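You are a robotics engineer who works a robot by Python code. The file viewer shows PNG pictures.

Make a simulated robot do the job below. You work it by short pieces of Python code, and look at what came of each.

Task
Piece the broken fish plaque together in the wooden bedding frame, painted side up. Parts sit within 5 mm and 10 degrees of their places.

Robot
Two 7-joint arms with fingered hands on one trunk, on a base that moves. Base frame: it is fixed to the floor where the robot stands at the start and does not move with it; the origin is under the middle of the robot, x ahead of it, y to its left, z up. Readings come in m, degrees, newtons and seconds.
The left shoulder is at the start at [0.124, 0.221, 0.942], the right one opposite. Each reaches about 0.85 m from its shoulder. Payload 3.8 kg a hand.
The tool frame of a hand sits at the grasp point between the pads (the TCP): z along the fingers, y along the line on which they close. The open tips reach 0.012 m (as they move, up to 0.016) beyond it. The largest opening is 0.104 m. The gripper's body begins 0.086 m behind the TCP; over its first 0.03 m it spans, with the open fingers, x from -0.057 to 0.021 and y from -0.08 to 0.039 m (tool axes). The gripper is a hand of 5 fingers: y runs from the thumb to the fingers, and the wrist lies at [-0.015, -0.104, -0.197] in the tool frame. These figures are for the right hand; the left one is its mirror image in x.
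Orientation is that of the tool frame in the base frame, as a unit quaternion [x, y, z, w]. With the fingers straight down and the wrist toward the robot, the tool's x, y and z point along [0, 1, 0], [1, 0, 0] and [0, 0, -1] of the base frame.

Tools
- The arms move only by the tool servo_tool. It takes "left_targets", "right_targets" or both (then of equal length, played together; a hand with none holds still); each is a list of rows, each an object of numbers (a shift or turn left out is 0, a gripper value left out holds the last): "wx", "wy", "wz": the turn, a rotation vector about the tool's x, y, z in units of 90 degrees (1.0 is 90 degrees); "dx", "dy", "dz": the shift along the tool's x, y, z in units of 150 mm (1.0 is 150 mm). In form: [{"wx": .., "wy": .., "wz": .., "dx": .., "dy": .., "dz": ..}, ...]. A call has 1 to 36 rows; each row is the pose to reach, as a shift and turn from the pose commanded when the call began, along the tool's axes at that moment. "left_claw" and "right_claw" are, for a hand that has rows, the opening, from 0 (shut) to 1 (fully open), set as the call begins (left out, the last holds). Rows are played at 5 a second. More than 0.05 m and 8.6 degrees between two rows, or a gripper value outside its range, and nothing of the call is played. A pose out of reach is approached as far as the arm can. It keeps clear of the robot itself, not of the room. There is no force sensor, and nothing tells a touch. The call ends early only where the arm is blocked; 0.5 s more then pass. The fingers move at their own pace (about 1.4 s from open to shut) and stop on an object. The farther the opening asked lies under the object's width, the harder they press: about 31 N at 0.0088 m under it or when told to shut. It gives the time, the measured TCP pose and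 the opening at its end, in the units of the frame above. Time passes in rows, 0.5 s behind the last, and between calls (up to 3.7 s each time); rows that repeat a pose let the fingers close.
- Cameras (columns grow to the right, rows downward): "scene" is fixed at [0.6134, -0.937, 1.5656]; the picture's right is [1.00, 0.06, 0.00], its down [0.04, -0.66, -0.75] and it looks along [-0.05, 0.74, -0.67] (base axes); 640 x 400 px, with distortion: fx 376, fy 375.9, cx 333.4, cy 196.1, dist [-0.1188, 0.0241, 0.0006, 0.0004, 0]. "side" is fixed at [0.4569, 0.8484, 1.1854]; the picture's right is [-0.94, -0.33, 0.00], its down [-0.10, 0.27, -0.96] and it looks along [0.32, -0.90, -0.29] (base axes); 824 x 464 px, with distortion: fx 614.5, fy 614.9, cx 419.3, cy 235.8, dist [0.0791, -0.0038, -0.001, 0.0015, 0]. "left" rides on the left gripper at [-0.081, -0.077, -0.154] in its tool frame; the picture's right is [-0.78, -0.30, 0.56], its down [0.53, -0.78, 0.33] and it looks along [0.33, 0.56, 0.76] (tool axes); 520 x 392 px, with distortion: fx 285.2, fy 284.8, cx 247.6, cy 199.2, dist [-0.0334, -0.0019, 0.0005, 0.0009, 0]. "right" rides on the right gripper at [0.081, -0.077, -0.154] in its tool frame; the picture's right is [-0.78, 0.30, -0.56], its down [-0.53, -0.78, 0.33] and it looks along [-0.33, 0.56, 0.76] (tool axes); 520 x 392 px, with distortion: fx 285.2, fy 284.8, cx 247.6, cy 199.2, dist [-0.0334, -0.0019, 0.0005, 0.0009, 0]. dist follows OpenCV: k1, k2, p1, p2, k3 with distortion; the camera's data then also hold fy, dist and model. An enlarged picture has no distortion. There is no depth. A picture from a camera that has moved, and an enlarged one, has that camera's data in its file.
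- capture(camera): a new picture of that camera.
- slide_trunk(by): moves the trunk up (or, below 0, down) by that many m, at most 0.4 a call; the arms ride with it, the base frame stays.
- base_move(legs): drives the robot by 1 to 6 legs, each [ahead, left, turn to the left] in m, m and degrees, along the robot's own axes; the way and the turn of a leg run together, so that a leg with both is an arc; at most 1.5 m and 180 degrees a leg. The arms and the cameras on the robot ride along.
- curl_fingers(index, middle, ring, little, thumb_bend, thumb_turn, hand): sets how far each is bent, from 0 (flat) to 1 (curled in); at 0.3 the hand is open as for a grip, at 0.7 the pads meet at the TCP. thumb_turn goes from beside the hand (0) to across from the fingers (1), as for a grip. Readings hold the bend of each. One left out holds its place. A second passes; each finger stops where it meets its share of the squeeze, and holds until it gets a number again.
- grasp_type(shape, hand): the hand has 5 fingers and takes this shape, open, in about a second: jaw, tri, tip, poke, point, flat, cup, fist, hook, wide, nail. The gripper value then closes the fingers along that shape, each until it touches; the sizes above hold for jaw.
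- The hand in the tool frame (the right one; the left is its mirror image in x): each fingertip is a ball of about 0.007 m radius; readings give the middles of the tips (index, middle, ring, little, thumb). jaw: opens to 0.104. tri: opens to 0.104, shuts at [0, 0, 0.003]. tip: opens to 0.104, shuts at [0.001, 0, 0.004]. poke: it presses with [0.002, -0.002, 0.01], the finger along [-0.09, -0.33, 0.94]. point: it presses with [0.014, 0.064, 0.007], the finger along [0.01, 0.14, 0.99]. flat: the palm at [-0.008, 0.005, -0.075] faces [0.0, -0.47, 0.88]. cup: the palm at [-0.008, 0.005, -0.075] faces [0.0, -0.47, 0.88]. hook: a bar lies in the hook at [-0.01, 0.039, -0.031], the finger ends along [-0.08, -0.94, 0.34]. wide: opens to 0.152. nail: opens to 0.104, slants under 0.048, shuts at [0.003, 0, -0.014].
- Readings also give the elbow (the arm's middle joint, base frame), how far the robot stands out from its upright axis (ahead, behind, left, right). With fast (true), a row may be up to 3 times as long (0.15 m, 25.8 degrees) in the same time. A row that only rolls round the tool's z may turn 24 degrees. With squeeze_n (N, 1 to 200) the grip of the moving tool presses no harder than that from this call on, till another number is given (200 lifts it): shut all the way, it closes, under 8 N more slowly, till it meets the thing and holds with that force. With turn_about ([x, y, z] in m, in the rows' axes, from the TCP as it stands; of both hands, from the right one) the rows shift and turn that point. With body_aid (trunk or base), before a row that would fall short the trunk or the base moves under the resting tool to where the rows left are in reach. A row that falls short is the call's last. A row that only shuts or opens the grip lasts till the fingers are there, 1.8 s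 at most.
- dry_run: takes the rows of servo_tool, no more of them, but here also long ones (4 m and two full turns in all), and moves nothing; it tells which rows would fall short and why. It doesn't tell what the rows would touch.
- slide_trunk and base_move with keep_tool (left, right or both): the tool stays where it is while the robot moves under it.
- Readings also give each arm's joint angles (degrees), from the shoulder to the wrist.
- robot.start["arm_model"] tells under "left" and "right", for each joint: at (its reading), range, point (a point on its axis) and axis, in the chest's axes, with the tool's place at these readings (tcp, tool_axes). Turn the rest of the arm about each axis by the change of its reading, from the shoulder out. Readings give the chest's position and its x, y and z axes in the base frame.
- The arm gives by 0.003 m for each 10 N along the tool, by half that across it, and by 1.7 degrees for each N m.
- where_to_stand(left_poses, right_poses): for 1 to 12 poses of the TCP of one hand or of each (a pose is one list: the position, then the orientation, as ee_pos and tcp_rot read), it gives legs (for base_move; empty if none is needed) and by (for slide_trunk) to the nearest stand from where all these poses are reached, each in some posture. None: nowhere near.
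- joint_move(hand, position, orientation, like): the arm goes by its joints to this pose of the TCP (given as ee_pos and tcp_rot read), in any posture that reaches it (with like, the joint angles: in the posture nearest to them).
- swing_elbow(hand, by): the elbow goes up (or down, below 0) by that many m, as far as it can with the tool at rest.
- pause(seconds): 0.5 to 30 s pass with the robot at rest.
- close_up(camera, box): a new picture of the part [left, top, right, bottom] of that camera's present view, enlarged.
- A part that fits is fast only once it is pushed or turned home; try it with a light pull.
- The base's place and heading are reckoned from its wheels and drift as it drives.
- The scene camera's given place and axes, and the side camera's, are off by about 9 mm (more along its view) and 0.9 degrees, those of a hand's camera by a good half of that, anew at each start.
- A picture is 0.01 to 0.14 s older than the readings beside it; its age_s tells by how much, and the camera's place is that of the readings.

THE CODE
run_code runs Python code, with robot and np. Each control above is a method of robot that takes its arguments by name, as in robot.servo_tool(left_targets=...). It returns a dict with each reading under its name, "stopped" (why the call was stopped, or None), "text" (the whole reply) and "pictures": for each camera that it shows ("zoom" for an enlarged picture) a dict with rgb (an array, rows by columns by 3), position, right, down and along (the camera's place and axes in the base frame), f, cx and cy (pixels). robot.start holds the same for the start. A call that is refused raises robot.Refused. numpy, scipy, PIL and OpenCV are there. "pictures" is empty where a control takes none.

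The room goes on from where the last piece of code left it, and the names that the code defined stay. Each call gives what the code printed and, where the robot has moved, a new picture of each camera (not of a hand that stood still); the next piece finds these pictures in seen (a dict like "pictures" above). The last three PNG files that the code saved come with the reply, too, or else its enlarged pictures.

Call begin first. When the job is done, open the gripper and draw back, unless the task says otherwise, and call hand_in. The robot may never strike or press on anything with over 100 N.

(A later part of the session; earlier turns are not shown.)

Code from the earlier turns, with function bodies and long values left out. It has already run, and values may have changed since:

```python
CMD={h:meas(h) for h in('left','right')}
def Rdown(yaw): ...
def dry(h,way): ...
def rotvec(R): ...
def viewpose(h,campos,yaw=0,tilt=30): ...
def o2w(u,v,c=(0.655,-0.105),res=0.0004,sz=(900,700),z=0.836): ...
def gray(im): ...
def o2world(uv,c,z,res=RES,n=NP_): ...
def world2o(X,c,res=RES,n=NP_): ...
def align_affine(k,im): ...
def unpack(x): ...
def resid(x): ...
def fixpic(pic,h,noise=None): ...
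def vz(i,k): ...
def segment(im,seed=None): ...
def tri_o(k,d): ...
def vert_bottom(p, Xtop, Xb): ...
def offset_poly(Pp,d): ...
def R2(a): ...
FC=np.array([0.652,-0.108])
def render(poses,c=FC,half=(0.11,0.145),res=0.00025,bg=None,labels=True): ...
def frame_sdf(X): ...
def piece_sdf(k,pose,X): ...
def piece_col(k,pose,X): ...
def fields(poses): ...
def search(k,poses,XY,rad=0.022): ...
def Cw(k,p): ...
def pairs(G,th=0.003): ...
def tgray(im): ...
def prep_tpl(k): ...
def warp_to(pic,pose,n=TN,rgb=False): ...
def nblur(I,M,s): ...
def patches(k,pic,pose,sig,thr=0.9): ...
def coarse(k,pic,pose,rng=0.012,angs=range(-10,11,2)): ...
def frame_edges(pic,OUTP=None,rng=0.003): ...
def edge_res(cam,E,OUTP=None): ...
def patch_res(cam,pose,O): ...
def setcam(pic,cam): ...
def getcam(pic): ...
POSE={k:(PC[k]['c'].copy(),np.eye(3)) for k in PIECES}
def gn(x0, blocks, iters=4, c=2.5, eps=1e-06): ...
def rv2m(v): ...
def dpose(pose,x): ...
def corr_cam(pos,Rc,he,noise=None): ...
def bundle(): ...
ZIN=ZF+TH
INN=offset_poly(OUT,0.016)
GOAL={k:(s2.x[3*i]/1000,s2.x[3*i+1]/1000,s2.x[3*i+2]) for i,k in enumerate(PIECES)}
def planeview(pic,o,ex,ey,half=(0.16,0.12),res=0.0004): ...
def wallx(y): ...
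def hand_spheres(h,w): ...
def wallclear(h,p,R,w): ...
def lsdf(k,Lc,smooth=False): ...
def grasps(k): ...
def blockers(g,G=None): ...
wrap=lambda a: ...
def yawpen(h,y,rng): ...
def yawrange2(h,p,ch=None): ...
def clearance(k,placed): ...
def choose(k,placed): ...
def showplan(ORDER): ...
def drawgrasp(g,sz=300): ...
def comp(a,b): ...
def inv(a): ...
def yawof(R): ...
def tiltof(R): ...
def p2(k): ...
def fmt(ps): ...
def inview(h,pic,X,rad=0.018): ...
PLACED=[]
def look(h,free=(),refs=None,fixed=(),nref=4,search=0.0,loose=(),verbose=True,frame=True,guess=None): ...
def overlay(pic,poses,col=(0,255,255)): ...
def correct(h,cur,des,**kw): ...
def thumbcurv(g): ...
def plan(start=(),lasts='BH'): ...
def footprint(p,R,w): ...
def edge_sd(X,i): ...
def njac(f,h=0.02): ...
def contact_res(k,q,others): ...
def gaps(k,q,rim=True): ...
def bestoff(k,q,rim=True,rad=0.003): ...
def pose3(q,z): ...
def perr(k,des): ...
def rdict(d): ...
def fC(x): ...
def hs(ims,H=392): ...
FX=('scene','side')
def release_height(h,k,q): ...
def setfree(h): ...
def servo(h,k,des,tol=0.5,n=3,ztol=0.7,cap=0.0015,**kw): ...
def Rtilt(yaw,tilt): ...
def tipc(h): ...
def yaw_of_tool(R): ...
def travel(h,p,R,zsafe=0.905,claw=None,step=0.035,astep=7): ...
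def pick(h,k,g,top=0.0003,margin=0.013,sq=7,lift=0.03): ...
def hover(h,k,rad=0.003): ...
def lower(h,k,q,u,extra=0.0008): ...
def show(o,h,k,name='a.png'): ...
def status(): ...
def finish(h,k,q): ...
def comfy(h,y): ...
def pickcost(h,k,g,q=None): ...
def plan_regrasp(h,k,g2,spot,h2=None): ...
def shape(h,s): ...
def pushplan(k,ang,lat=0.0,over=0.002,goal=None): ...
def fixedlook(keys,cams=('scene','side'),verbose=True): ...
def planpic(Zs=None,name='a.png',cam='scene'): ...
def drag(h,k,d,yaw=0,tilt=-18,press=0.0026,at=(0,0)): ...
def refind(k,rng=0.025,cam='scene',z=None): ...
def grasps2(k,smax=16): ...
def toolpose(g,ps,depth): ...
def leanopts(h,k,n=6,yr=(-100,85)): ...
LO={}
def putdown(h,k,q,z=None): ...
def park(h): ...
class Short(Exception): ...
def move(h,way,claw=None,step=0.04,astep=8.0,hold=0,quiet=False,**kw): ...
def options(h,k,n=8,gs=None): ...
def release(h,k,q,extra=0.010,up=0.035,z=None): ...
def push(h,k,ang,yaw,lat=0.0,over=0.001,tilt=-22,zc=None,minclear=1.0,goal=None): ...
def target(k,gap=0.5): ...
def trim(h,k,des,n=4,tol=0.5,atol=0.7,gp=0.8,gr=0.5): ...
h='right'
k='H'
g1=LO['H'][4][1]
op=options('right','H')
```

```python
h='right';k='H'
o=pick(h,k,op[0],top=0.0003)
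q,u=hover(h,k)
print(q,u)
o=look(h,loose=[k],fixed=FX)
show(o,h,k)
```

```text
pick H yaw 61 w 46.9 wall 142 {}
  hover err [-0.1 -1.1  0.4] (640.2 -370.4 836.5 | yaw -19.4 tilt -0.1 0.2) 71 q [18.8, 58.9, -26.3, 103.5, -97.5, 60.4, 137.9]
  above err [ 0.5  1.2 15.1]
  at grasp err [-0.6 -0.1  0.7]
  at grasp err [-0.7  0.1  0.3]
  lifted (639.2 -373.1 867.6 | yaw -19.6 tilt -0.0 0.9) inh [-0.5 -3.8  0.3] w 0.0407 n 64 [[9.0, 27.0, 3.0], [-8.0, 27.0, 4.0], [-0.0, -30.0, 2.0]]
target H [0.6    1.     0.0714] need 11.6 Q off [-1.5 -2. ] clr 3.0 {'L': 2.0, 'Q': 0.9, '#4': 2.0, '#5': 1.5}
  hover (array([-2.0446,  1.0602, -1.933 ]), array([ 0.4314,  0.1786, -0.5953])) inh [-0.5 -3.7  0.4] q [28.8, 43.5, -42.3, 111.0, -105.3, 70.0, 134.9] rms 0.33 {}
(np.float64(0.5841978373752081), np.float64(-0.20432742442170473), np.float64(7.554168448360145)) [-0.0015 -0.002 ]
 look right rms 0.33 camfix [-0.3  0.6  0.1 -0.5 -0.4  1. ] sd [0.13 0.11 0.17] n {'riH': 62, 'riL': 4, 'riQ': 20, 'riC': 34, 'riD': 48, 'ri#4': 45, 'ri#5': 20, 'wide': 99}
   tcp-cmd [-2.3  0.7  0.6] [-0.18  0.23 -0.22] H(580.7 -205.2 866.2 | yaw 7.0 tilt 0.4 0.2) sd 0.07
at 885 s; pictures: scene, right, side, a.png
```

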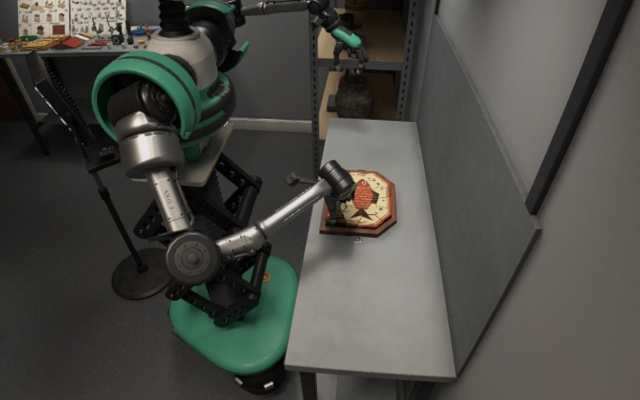

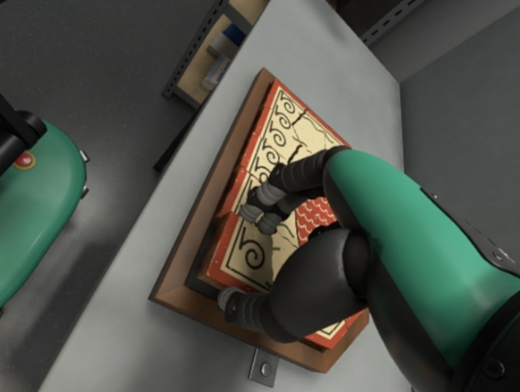

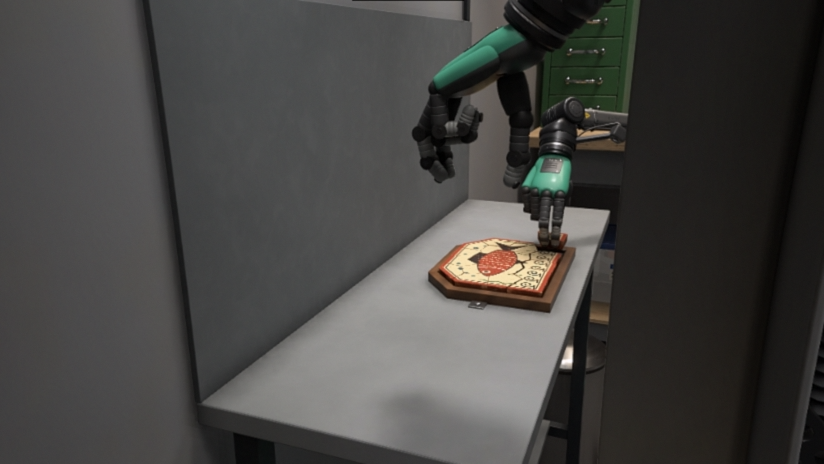

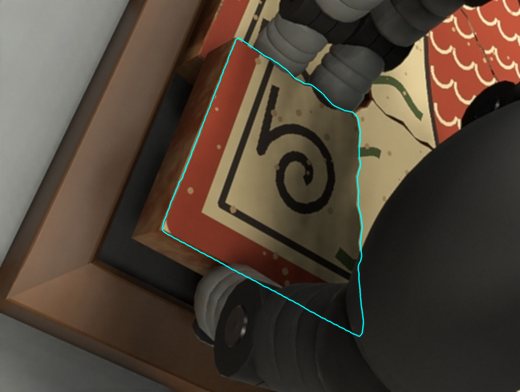

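```python
q=(q[0]+0.0004,q[1]-0.0002,q[2])
print(rdict(gaps(k,q)))
o=lower(h,k,q,u*0.5,extra=0.0005)
need,why=release_height(h,k,q)
print(need,why)
o=trim(h,k,pose3(q,ZIN+need+0.0003))
print(rdict(gaps(k,p2(k))))
```

```text
{'L': 1.6, 'Q': 1.0, '#4': 1.8, '#5': 1.9}
  servo H err [ 0.7 -0.3  0.3] [ 0.5 -1.4 -0.8] n [59, 26, 6] rms 0.37 sd 0.06 defl [ 1.1 -0.1  0.2] inh [-0.1 -4.   0.3] {}
  servo H err [ 0.8 -0.5  0.3] [-0.3 -0.4  0.5] n [64, 20, 6] rms 0.44 sd 0.07 defl [ 0.6 -0.5  0.1] inh [-0.3 -4.   0.2] {}
  servo H err [ 0.6 -0.1 -0.5] [0.5 0.2 1.3] n [63, 26, 6] rms 0.43 sd 0.06 defl [ 0.3 -0.4 -0.2] inh [-0.9 -3.9  0.5] {}
  servo H err [ 0.5  0.  -0.1] [ 0.3  0.  -0.9] n [61, 25, 7] rms 0.36 sd 0.06 defl [ 1.2 -0.3 -0. ] inh [-0.4 -3.9  0.6] {}
  servo H err [-0.4  0.  -0. ] [0.4 0.1 0.1] n [60, 24, 5] rms 0.41 sd 0.07 defl [ 0.6 -0.2 -0.1] inh [-0.3 -3.9  0.6] {}
  gaps {'L': 2.0, 'Q': 1.1, '#4': 1.8, '#5': 1.4}
0.012167030834642434 Q
  gaps {'L': 2.0, 'Q': 1.1, '#4': 1.8, '#5': 1.4}
{'L': 2.0, 'Q': 1.1, '#4': 1.8, '#5': 1.4}
at 888 s; pictures: scene, right, side, 3073_zoom.png, 3074_zoom.png, 3075_zoom.png
```

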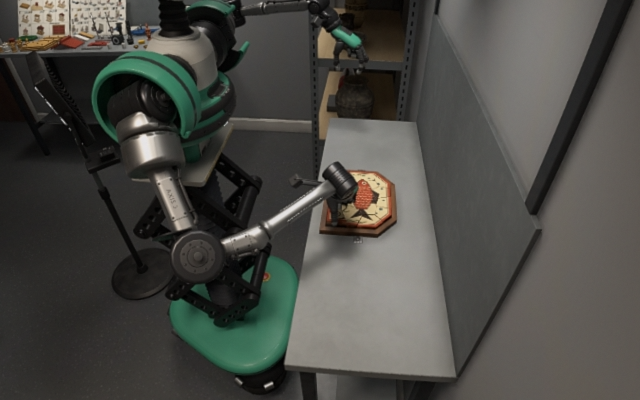

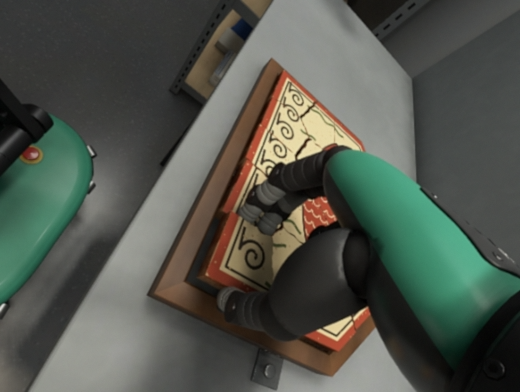

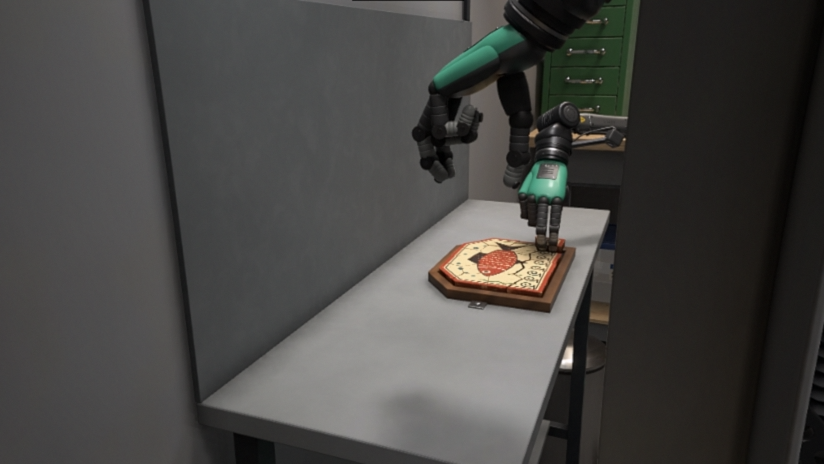

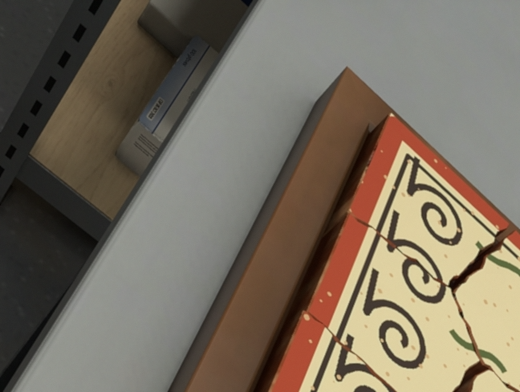

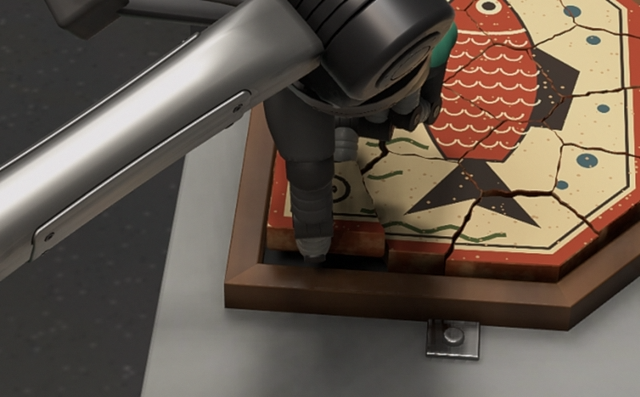

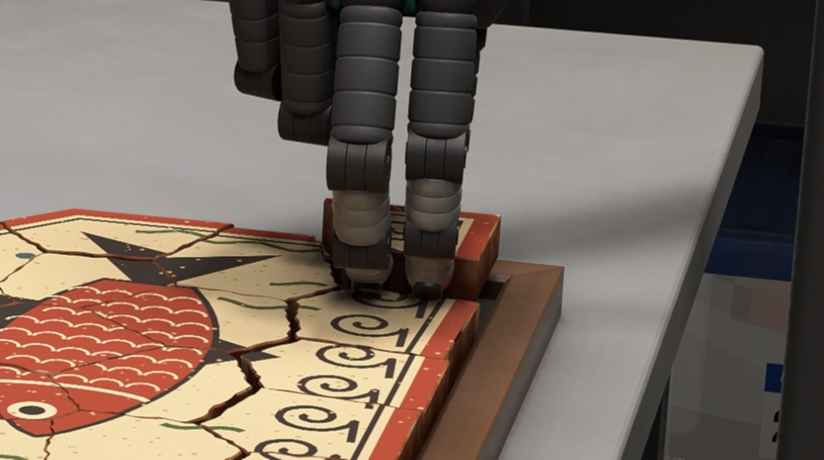

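```python
o=finish(h,k,q)
```

```text
released H (array([-0.1189, -0.4956,  0.0985]), array([ 0.0084,  0.0533, -1.4721])) rms 0.38 [62, 53, 71]
  gaps {'L': 1.9, 'Q': 1.5, '#4': 0.7, '#5': 1.4}
placed: N(-0.0 1.5 -0.2) R(0.2 2.0 -0.1) O(0.5 2.0 -0.3) I(0.5 1.3 -0.2) P(1.8 1.8 -0.3) K(1.0 1.5 -0.3) J(0.2 1.8 -0.1) G(1.3 1.7 -0.4) C(1.7 1.8 -0.3) M(1.5 2.2 -0.9) A(0.8 1.5 -0.1) E(1.4 -0.3 1.1) L(2.2 2.6 -0.5) B(-1.2 1.6 -0.3) F(-0.5 2.3 -0.2) D(-1.1 2.8 0.3) Q(-0.2 2.2 -2.1) H(0.9 0.3 -1.4)
at 892 s; pictures: scene, right, side, a.png
```

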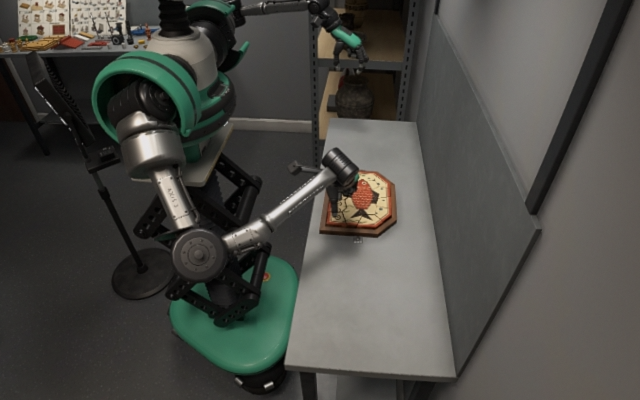

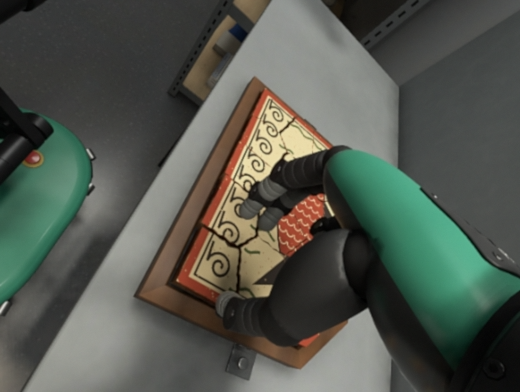

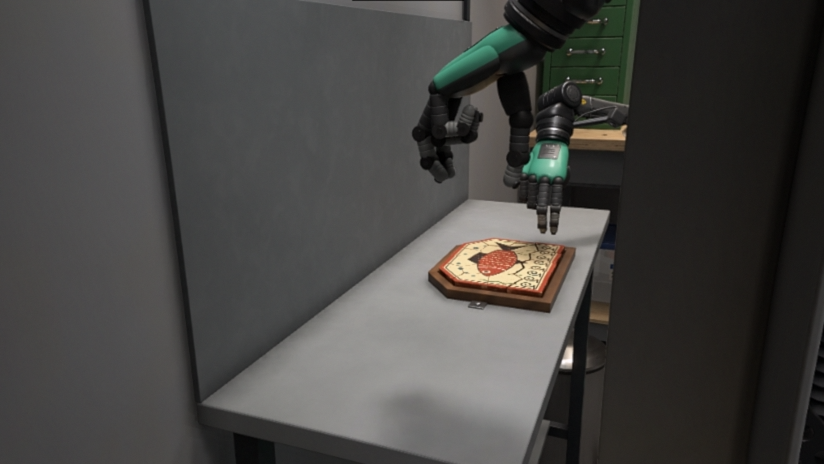

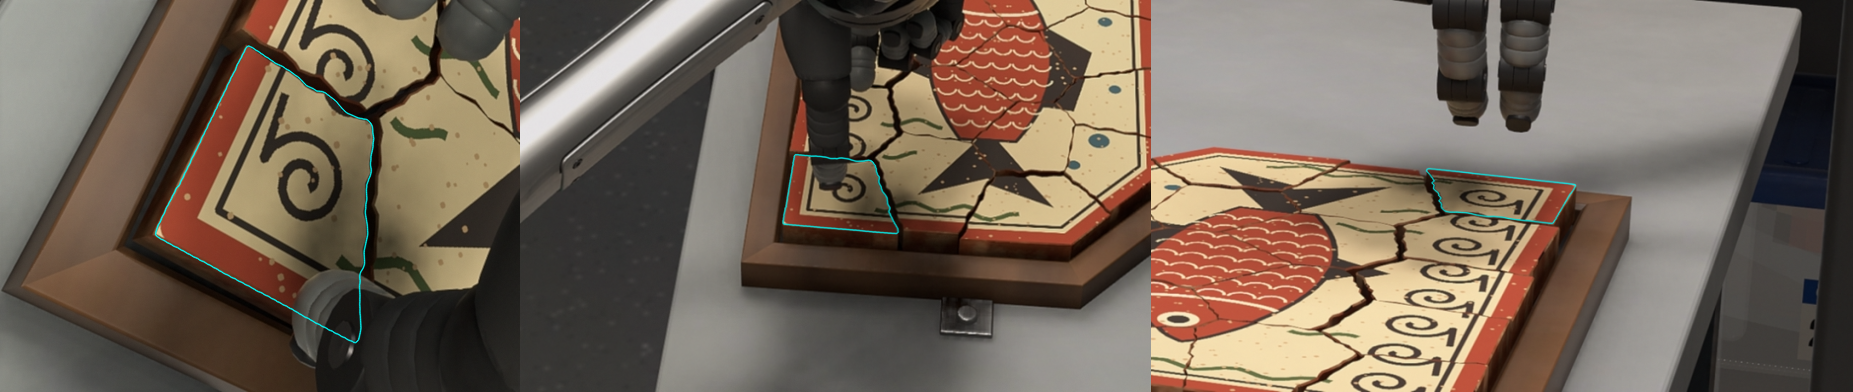

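```python
p,R=viewpose('right',np.array([0.63,-0.108,1.13]),yaw=20,tilt=30)
print(p,R)
print(dry('right',[(CMD['right'][0]+np.array([0,0,0.06]),CMD['right'][1]),(p,R)]))
```

```text
[ 0.648  -0.1876  0.9581] [[-0.342   0.8138 -0.4698]
 [ 0.9397  0.2962 -0.171 ]
 [ 0.     -0.5    -0.866 ]]
{'stopped': None, 'text': 'right hand would fall short: row 2 (row 2: joint 6, 7 at its end (1 is at the shoulder); short by 0.019 m and 22.0 degrees; another posture of the arm reaches the last pose; with body_aid the robot looks for a place from which the rows are in reach)\nright fingertips at the last pose, as now bent (base frame): [[0.669, -0.17, 0.939], [0.675, -0.186, 0.939], [0.677, -0.203, 1.011], [0.683, -0.212, 1.016], [0.619, -0.197, 0.973]]', 'right hand would fall short': 'row 2 (row 2: joint 6, 7 at its end (1 is at the shoulder); short by 0.019 m and 22.0 degrees; another posture of the arm reaches the last pose; with body_aid the robot looks for a place from which the rows are in reach)', 'right fingertips at the last pose, as now bent (base frame)': [[0.669, -0.17, 0.939], [0.675, -0.186, 0.939], [0.677, -0.203, 1.011], [0.683, -0.212, 1.016], [0.619, -0.197, 0.973]], 'pictures': {}}
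at 892 s; pictures: scene, side
```

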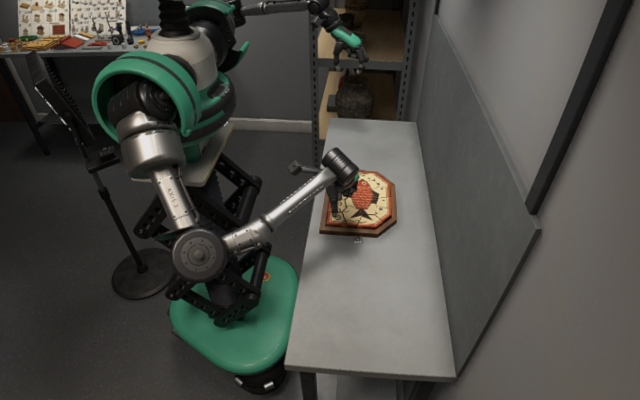

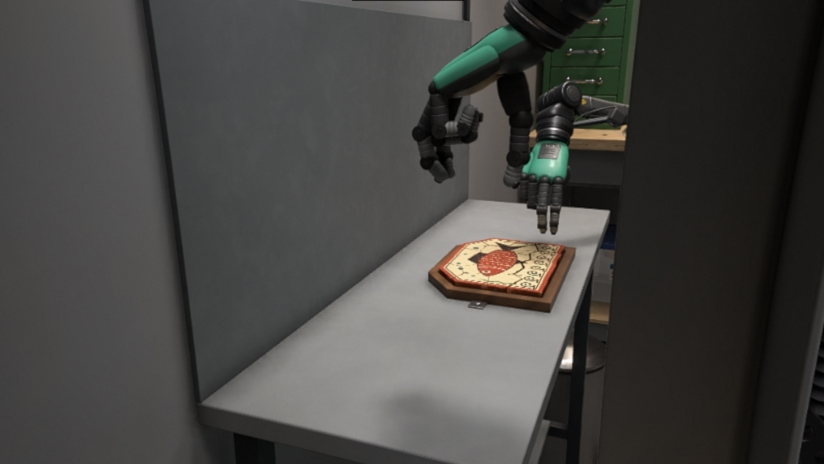

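```python
cp=np.array([0.081,-0.077,-0.154]); cr=np.array([-0.78,0.30,-0.56]); cd=np.array([-0.53,-0.78,0.33]); ca=np.array([-0.33,0.56,0.76])
poly=np.c_[np.array(INN)[:,:2],np.full(len(INN),ZIN)]
res=[]
for yaw in (0,20,40,60,80):
  for tilt in (0,8,15):
    for cz in (1.12,1.16,1.2):
      for cx_ in np.arange(0.5,0.72,0.02):
        for cy_ in np.arange(-0.3,0.0,0.02):
            p,R=viewpose('right',np.array([cx_,cy_,cz]),yaw=yaw,tilt=tilt)
            c=p+R@cp; d=(poly-c)@R
            uu=247.6+285*(d@cr)/(d@ca); vv=199+285*(d@cd)/(d@ca)
            if uu.min()<12 or vv.min()<12 or vv.max()>380 or uu.max()>205: continue
            if p[0]>0.70: continue
            res.append((np.linalg.norm(c-np.r_[FC[:2],ZIN])+0.5*np.hypot(cx_-FC[0],cy_-FC[1]),yaw,tilt,cx_,cy_,cz))
res.sort()
n=0
for r in res[:40]:
    p,R=viewpose('right',np.array(r[3:6]),yaw=r[1],tilt=r[2])
    d=dry('right',[(CMD['right'][0]+np.array([0,0,0.06]),CMD['right'][1]),(p,R)])
    ok=not any('short' in a for a in d)
    print(np.round(r,3),p,ok)
    n+=ok
    if n>=4: break
```

```text
[ 0.4  60.    8.    0.6  -0.16  1.2 ] [ 0.6976 -0.153   1.0368] True
[ 0.411 60.     8.     0.6   -0.18   1.2  ] [ 0.6976 -0.173   1.0368] True
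[ 0.424 60.     8.     0.6   -0.2    1.2  ] [ 0.6976 -0.193   1.0368] True
[ 0.438 60.     8.     0.6   -0.22   1.2  ] [ 0.6976 -0.213   1.0368] True
at 892 s; pictures: scene, side
```

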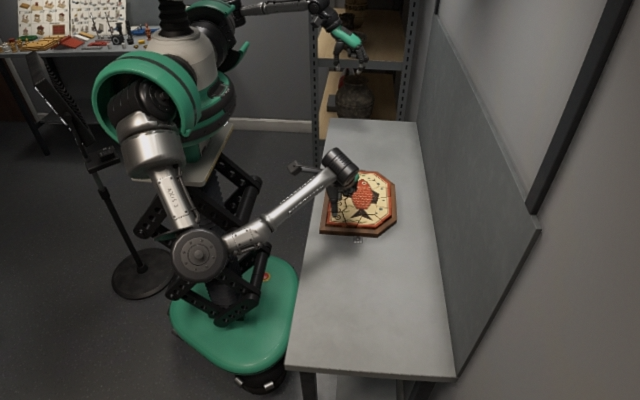

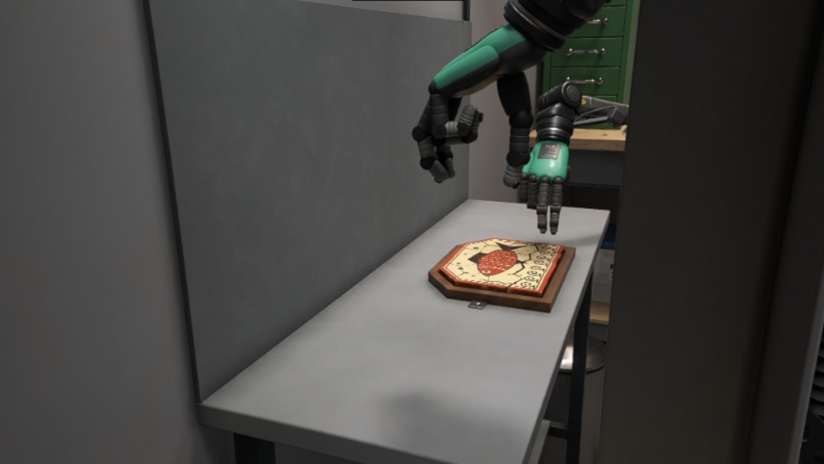

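```python
p,R=viewpose('right',np.array([0.6,-0.16,1.2]),yaw=60,tilt=8)
move('right',[(CMD['right'][0]+np.array([0,0,0.06]),CMD['right'][1]),(p,R)],hold=3)
fixedlook(PLACED)
for kk in sorted(PLACED):
    P_,R_=POSE[kk]
    d=np.array(p2(kk))-np.array(GOAL[kk]); d[2]=(d[2]+180)%360-180
    print(kk,'dev %.1f mm  yaw %.1f  z %.1f  tilt %.1f'%(np.hypot(d[0],d[1])*1e3,d[2],(P_[2]-ZIN)*1e3,np.degrees(np.arccos(min(1,R_[2,2])))))
z=robot.close_up(camera='right',box=[0,100,240,380])
print(z['pictures']['zoom']['rgb'].shape)
```

```text
right t 893.7 pos [ 0.6942 -0.153   1.0374] err mm [-3.4  0.   0.6] rot [-0.3 -0.  -0.1] w 0.0502 q [59.8, 23.5, -44.0, 96.6, -117.8, 91.6, 172.7]
placed: N(-0.0 1.5 -0.2) R(0.2 2.0 -0.1) O(0.5 2.0 -0.2) I(0.5 1.3 -0.2) P(1.8 1.8 -0.3) K(1.0 1.5 -0.3) J(0.2 1.8 -0.1) G(1.3 1.7 -0.4) C(1.5 1.8 -0.2) M(1.5 2.2 -0.9) A(0.8 1.5 -0.1) E(1.4 -0.3 1.1) L(2.1 2.5 -0.5) B(-1.2 1.6 -0.3) F(-0.5 2.3 -0.2) D(-1.2 2.8 0.3) Q(-0.3 2.1 -2.1) H(0.8 0.2 -1.4)
A dev 1.7 mm  yaw -0.1  z 0.0  tilt 0.0
B dev 2.0 mm  yaw -0.3  z 0.1  tilt 0.1
C dev 2.3 mm  yaw -0.2  z 0.0  tilt 0.0
D dev 3.1 mm  yaw 0.3  z 0.0  tilt 0.0
E dev 1.4 mm  yaw 1.1  z -0.0  tilt 0.0
F dev 2.3 mm  yaw -0.2  z 0.1  tilt 0.0
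G dev 2.1 mm  yaw -0.4  z 0.0  tilt 0.1
H dev 0.8 mm  yaw -1.4  z 0.1  tilt 0.0
I dev 1.4 mm  yaw -0.2  z 0.0  tilt 0.0
J dev 1.8 mm  yaw -0.1  z 0.0  tilt 0.1
K dev 1.8 mm  yaw -0.3  z 0.0  tilt 0.0
L dev 3.2 mm  yaw -0.5  z 0.0  tilt 0.0
M dev 2.7 mm  yaw -0.9  z 0.0  tilt 0.0
N dev 1.5 mm  yaw -0.2  z 0.0  tilt 0.0
O dev 2.1 mm  yaw -0.2  z 0.0  tilt 0.0
P dev 2.6 mm  yaw -0.3  z 0.0  tilt 0.0
Q dev 2.2 mm  yaw -2.1  z 0.0  tilt 0.0
R dev 2.0 mm  yaw -0.1  z 0.0  tilt 0.0
(392, 520, 3)
at 894 s; pictures: scene, right, side, 3104_zoom.png, 3105_zoom.png, 3106_zoom.png
```

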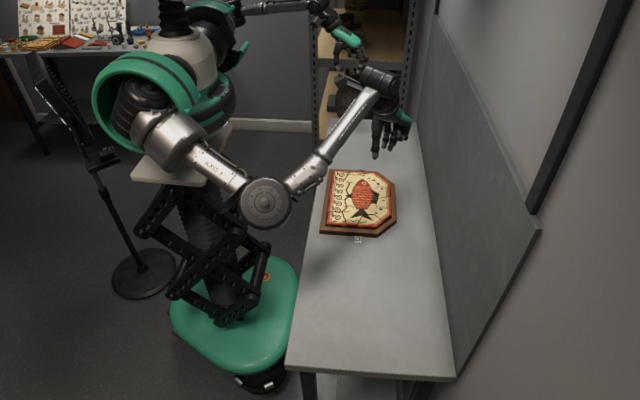

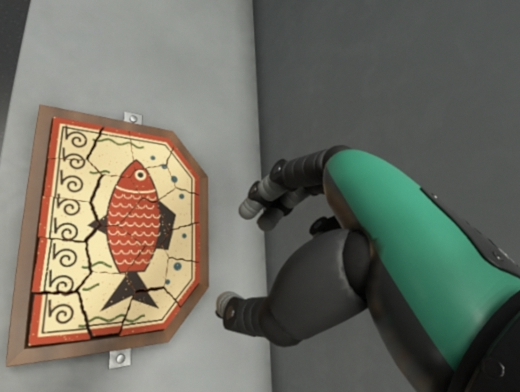

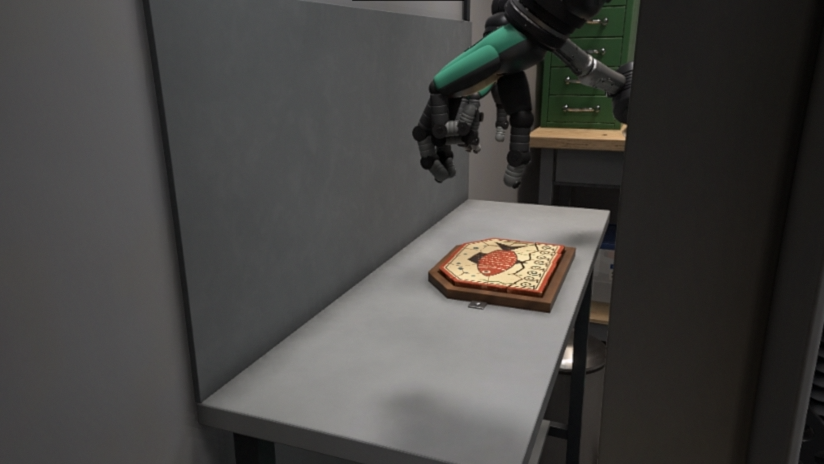

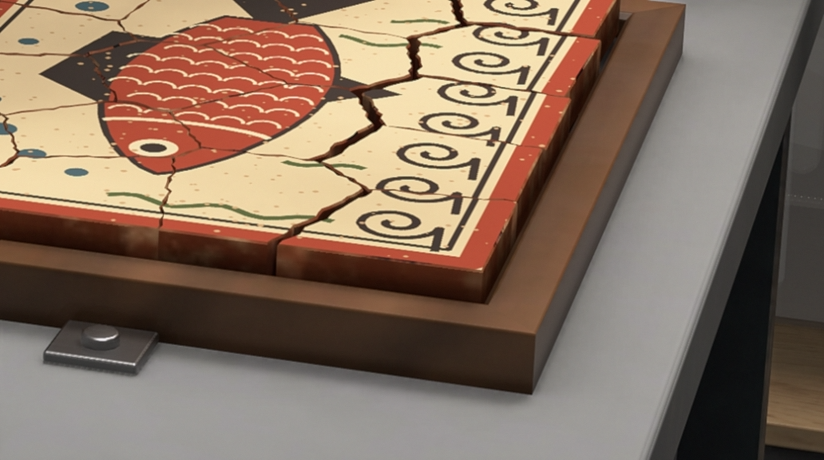

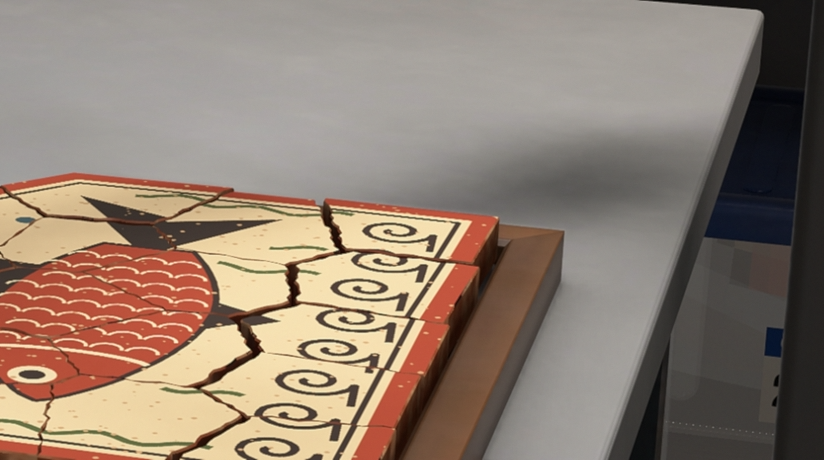

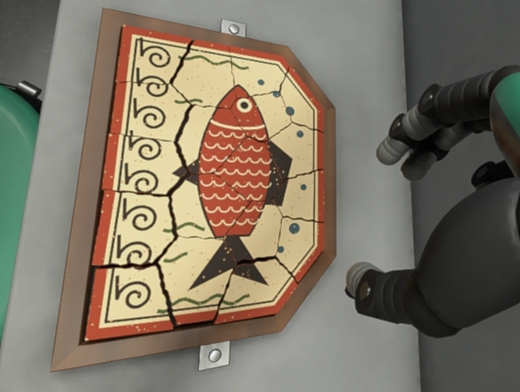

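```python
import inspect
pr=np.array([0.58,-0.40,1.04])
way=[(pr,Rdown(40))]
print({a:b for a,b in dry('right',way).items() if 'short' in a})
move('right',way,claw=1.0,hold=3)
pl,Rl=CMD['left']
move('left',[(pl,Rl)],claw=1.0,hold=3)
r=robot.pause(seconds=2)
fixedlook(PLACED)
planpic()
```

```text
{}
right t 895.8 pos [ 0.5791 -0.4007  1.0383] err mm [-0.9 -0.7 -1.7] rot [-0.4  0.3 -0.1] w 0.0978 q [5.8, 44.2, 18.6, 130.4, -109.4, 96.2, 166.5]
left t 901.8 pos [0.5993 0.2795 1.0683] err mm [-0.7 -0.5 -1.7] rot [ 0.6 -0.1  0. ] w 0.0953 q [108.8, 104.6, -97.1, 124.1, 84.1, -62.2, 10.9]
  fixed P [3, 72] (634.7 -77.9 844.3 | yaw -55.5 tilt 0.0 0.0)
  fixed C [0, 80] (634.5 -136.5 844.5 | yaw -124.1 tilt -0.1 -0.0)
  fixed F [0, 81] (589.0 -59.1 844.3 | yaw 115.6 tilt -0.0 0.0)
  fixed D [0, 80] (587.1 -103.5 844.1 | yaw -7.0 tilt 0.0 -0.0)
  fixed Q [0, 89] (584.7 -152.4 844.0 | yaw 138.1 tilt 0.0 0.0)
placed: N(-0.0 1.5 -0.2) R(0.2 2.0 -0.1) O(0.5 2.0 -0.3) I(0.5 1.3 -0.3) P(1.8 1.8 -0.3) K(1.0 1.5 -0.3) J(0.2 1.8 -0.1) G(1.3 1.7 -0.4) C(1.5 1.7 -0.2) M(1.5 2.2 -0.9) A(0.8 1.5 -0.1) E(1.4 -0.3 1.1) L(2.1 2.5 -0.5) B(-1.2 1.6 -0.3) F(-0.5 2.1 -0.2) D(-1.2 2.7 0.4) Q(-0.3 2.0 -2.2) H(0.8 0.2 -1.4)
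at 908 s; pictures: scene, right, left, side, a.png
```

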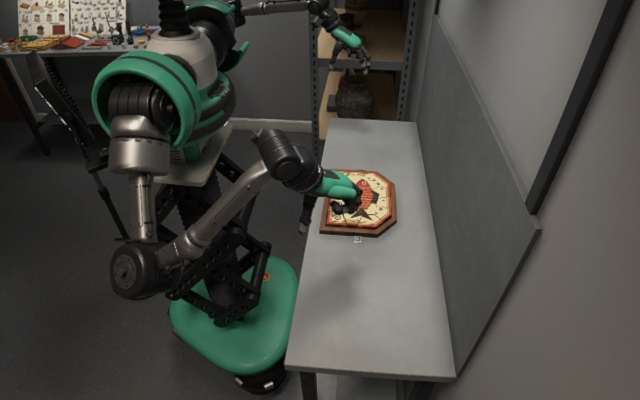

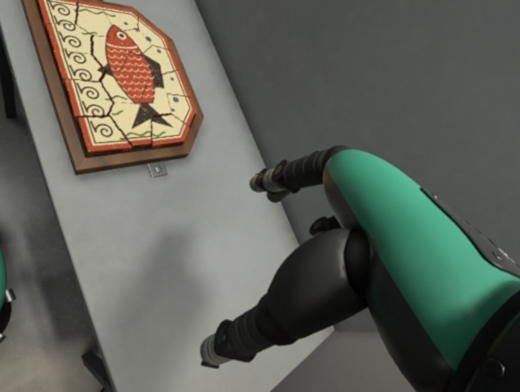

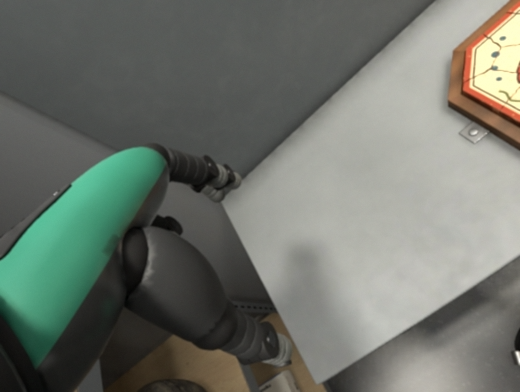

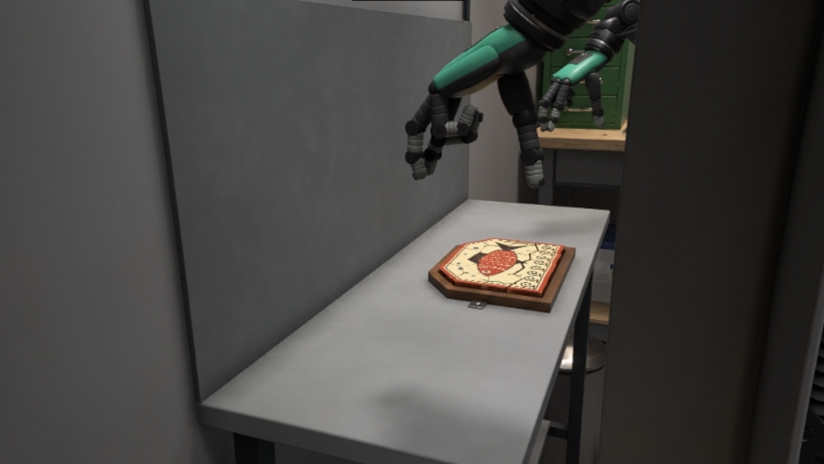

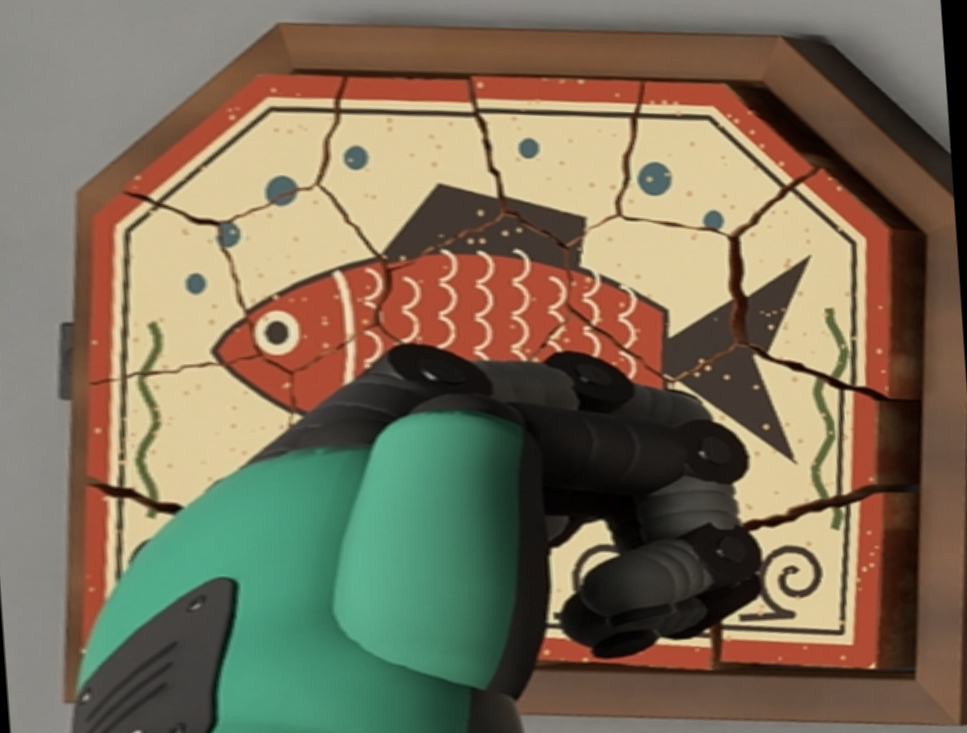

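```python
park('right')
fixedlook(PLACED)
planpic()
```

```text
placed: N(-0.0 1.5 -0.2) R(0.2 2.0 -0.1) O(0.5 2.0 -0.3) I(0.5 1.3 -0.2) P(1.8 1.8 -0.3) K(1.0 1.5 -0.3) J(0.2 1.8 -0.1) G(1.3 1.7 -0.4) C(1.5 1.8 -0.2) M(1.5 2.2 -0.9) A(0.8 1.5 -0.1) E(1.4 -0.3 1.1) L(2.1 2.5 -0.4) B(-1.2 1.6 -0.3) F(-0.5 2.3 -0.2) D(-1.2 2.8 0.3) Q(-0.3 2.1 -2.1) H(0.8 0.2 -1.4)
at 916 s; pictures: scene, right, side, a.png
```

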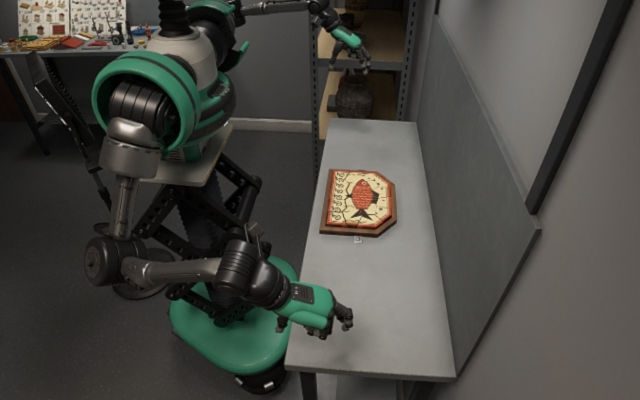

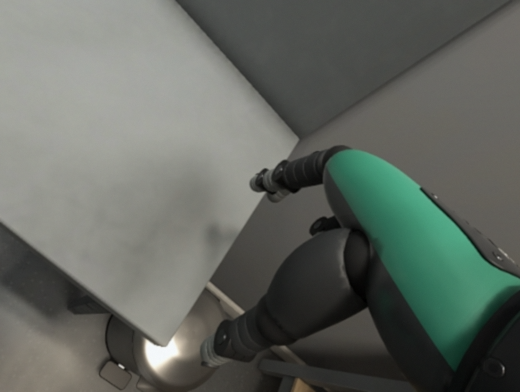

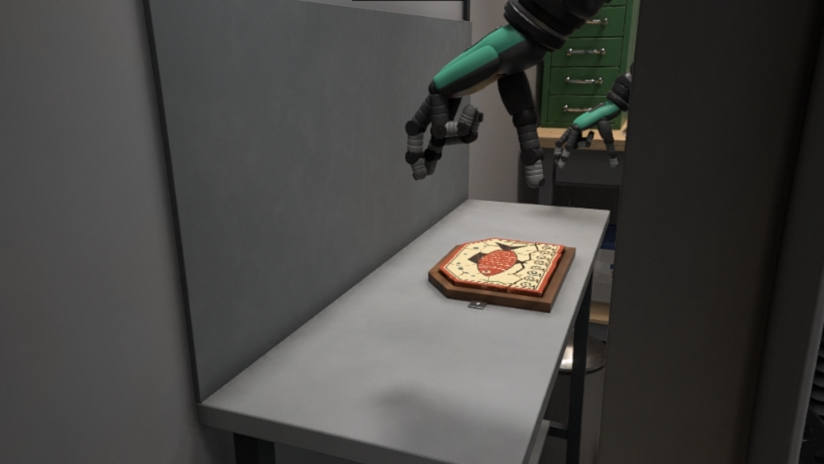

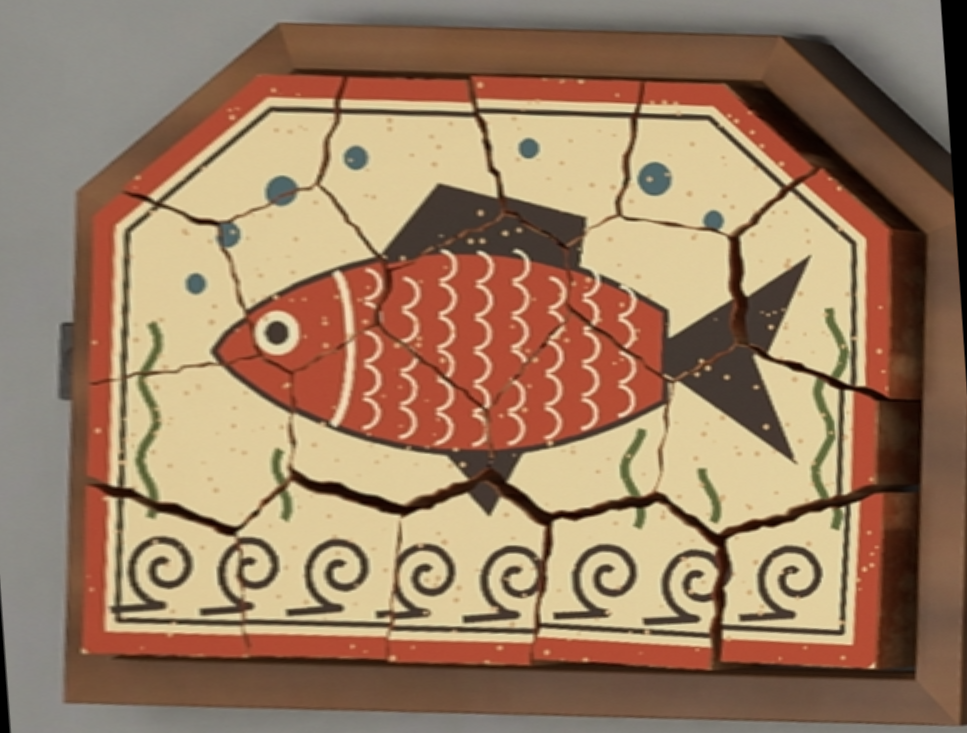

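Request:
hand_in()

```text
Handed in.
```

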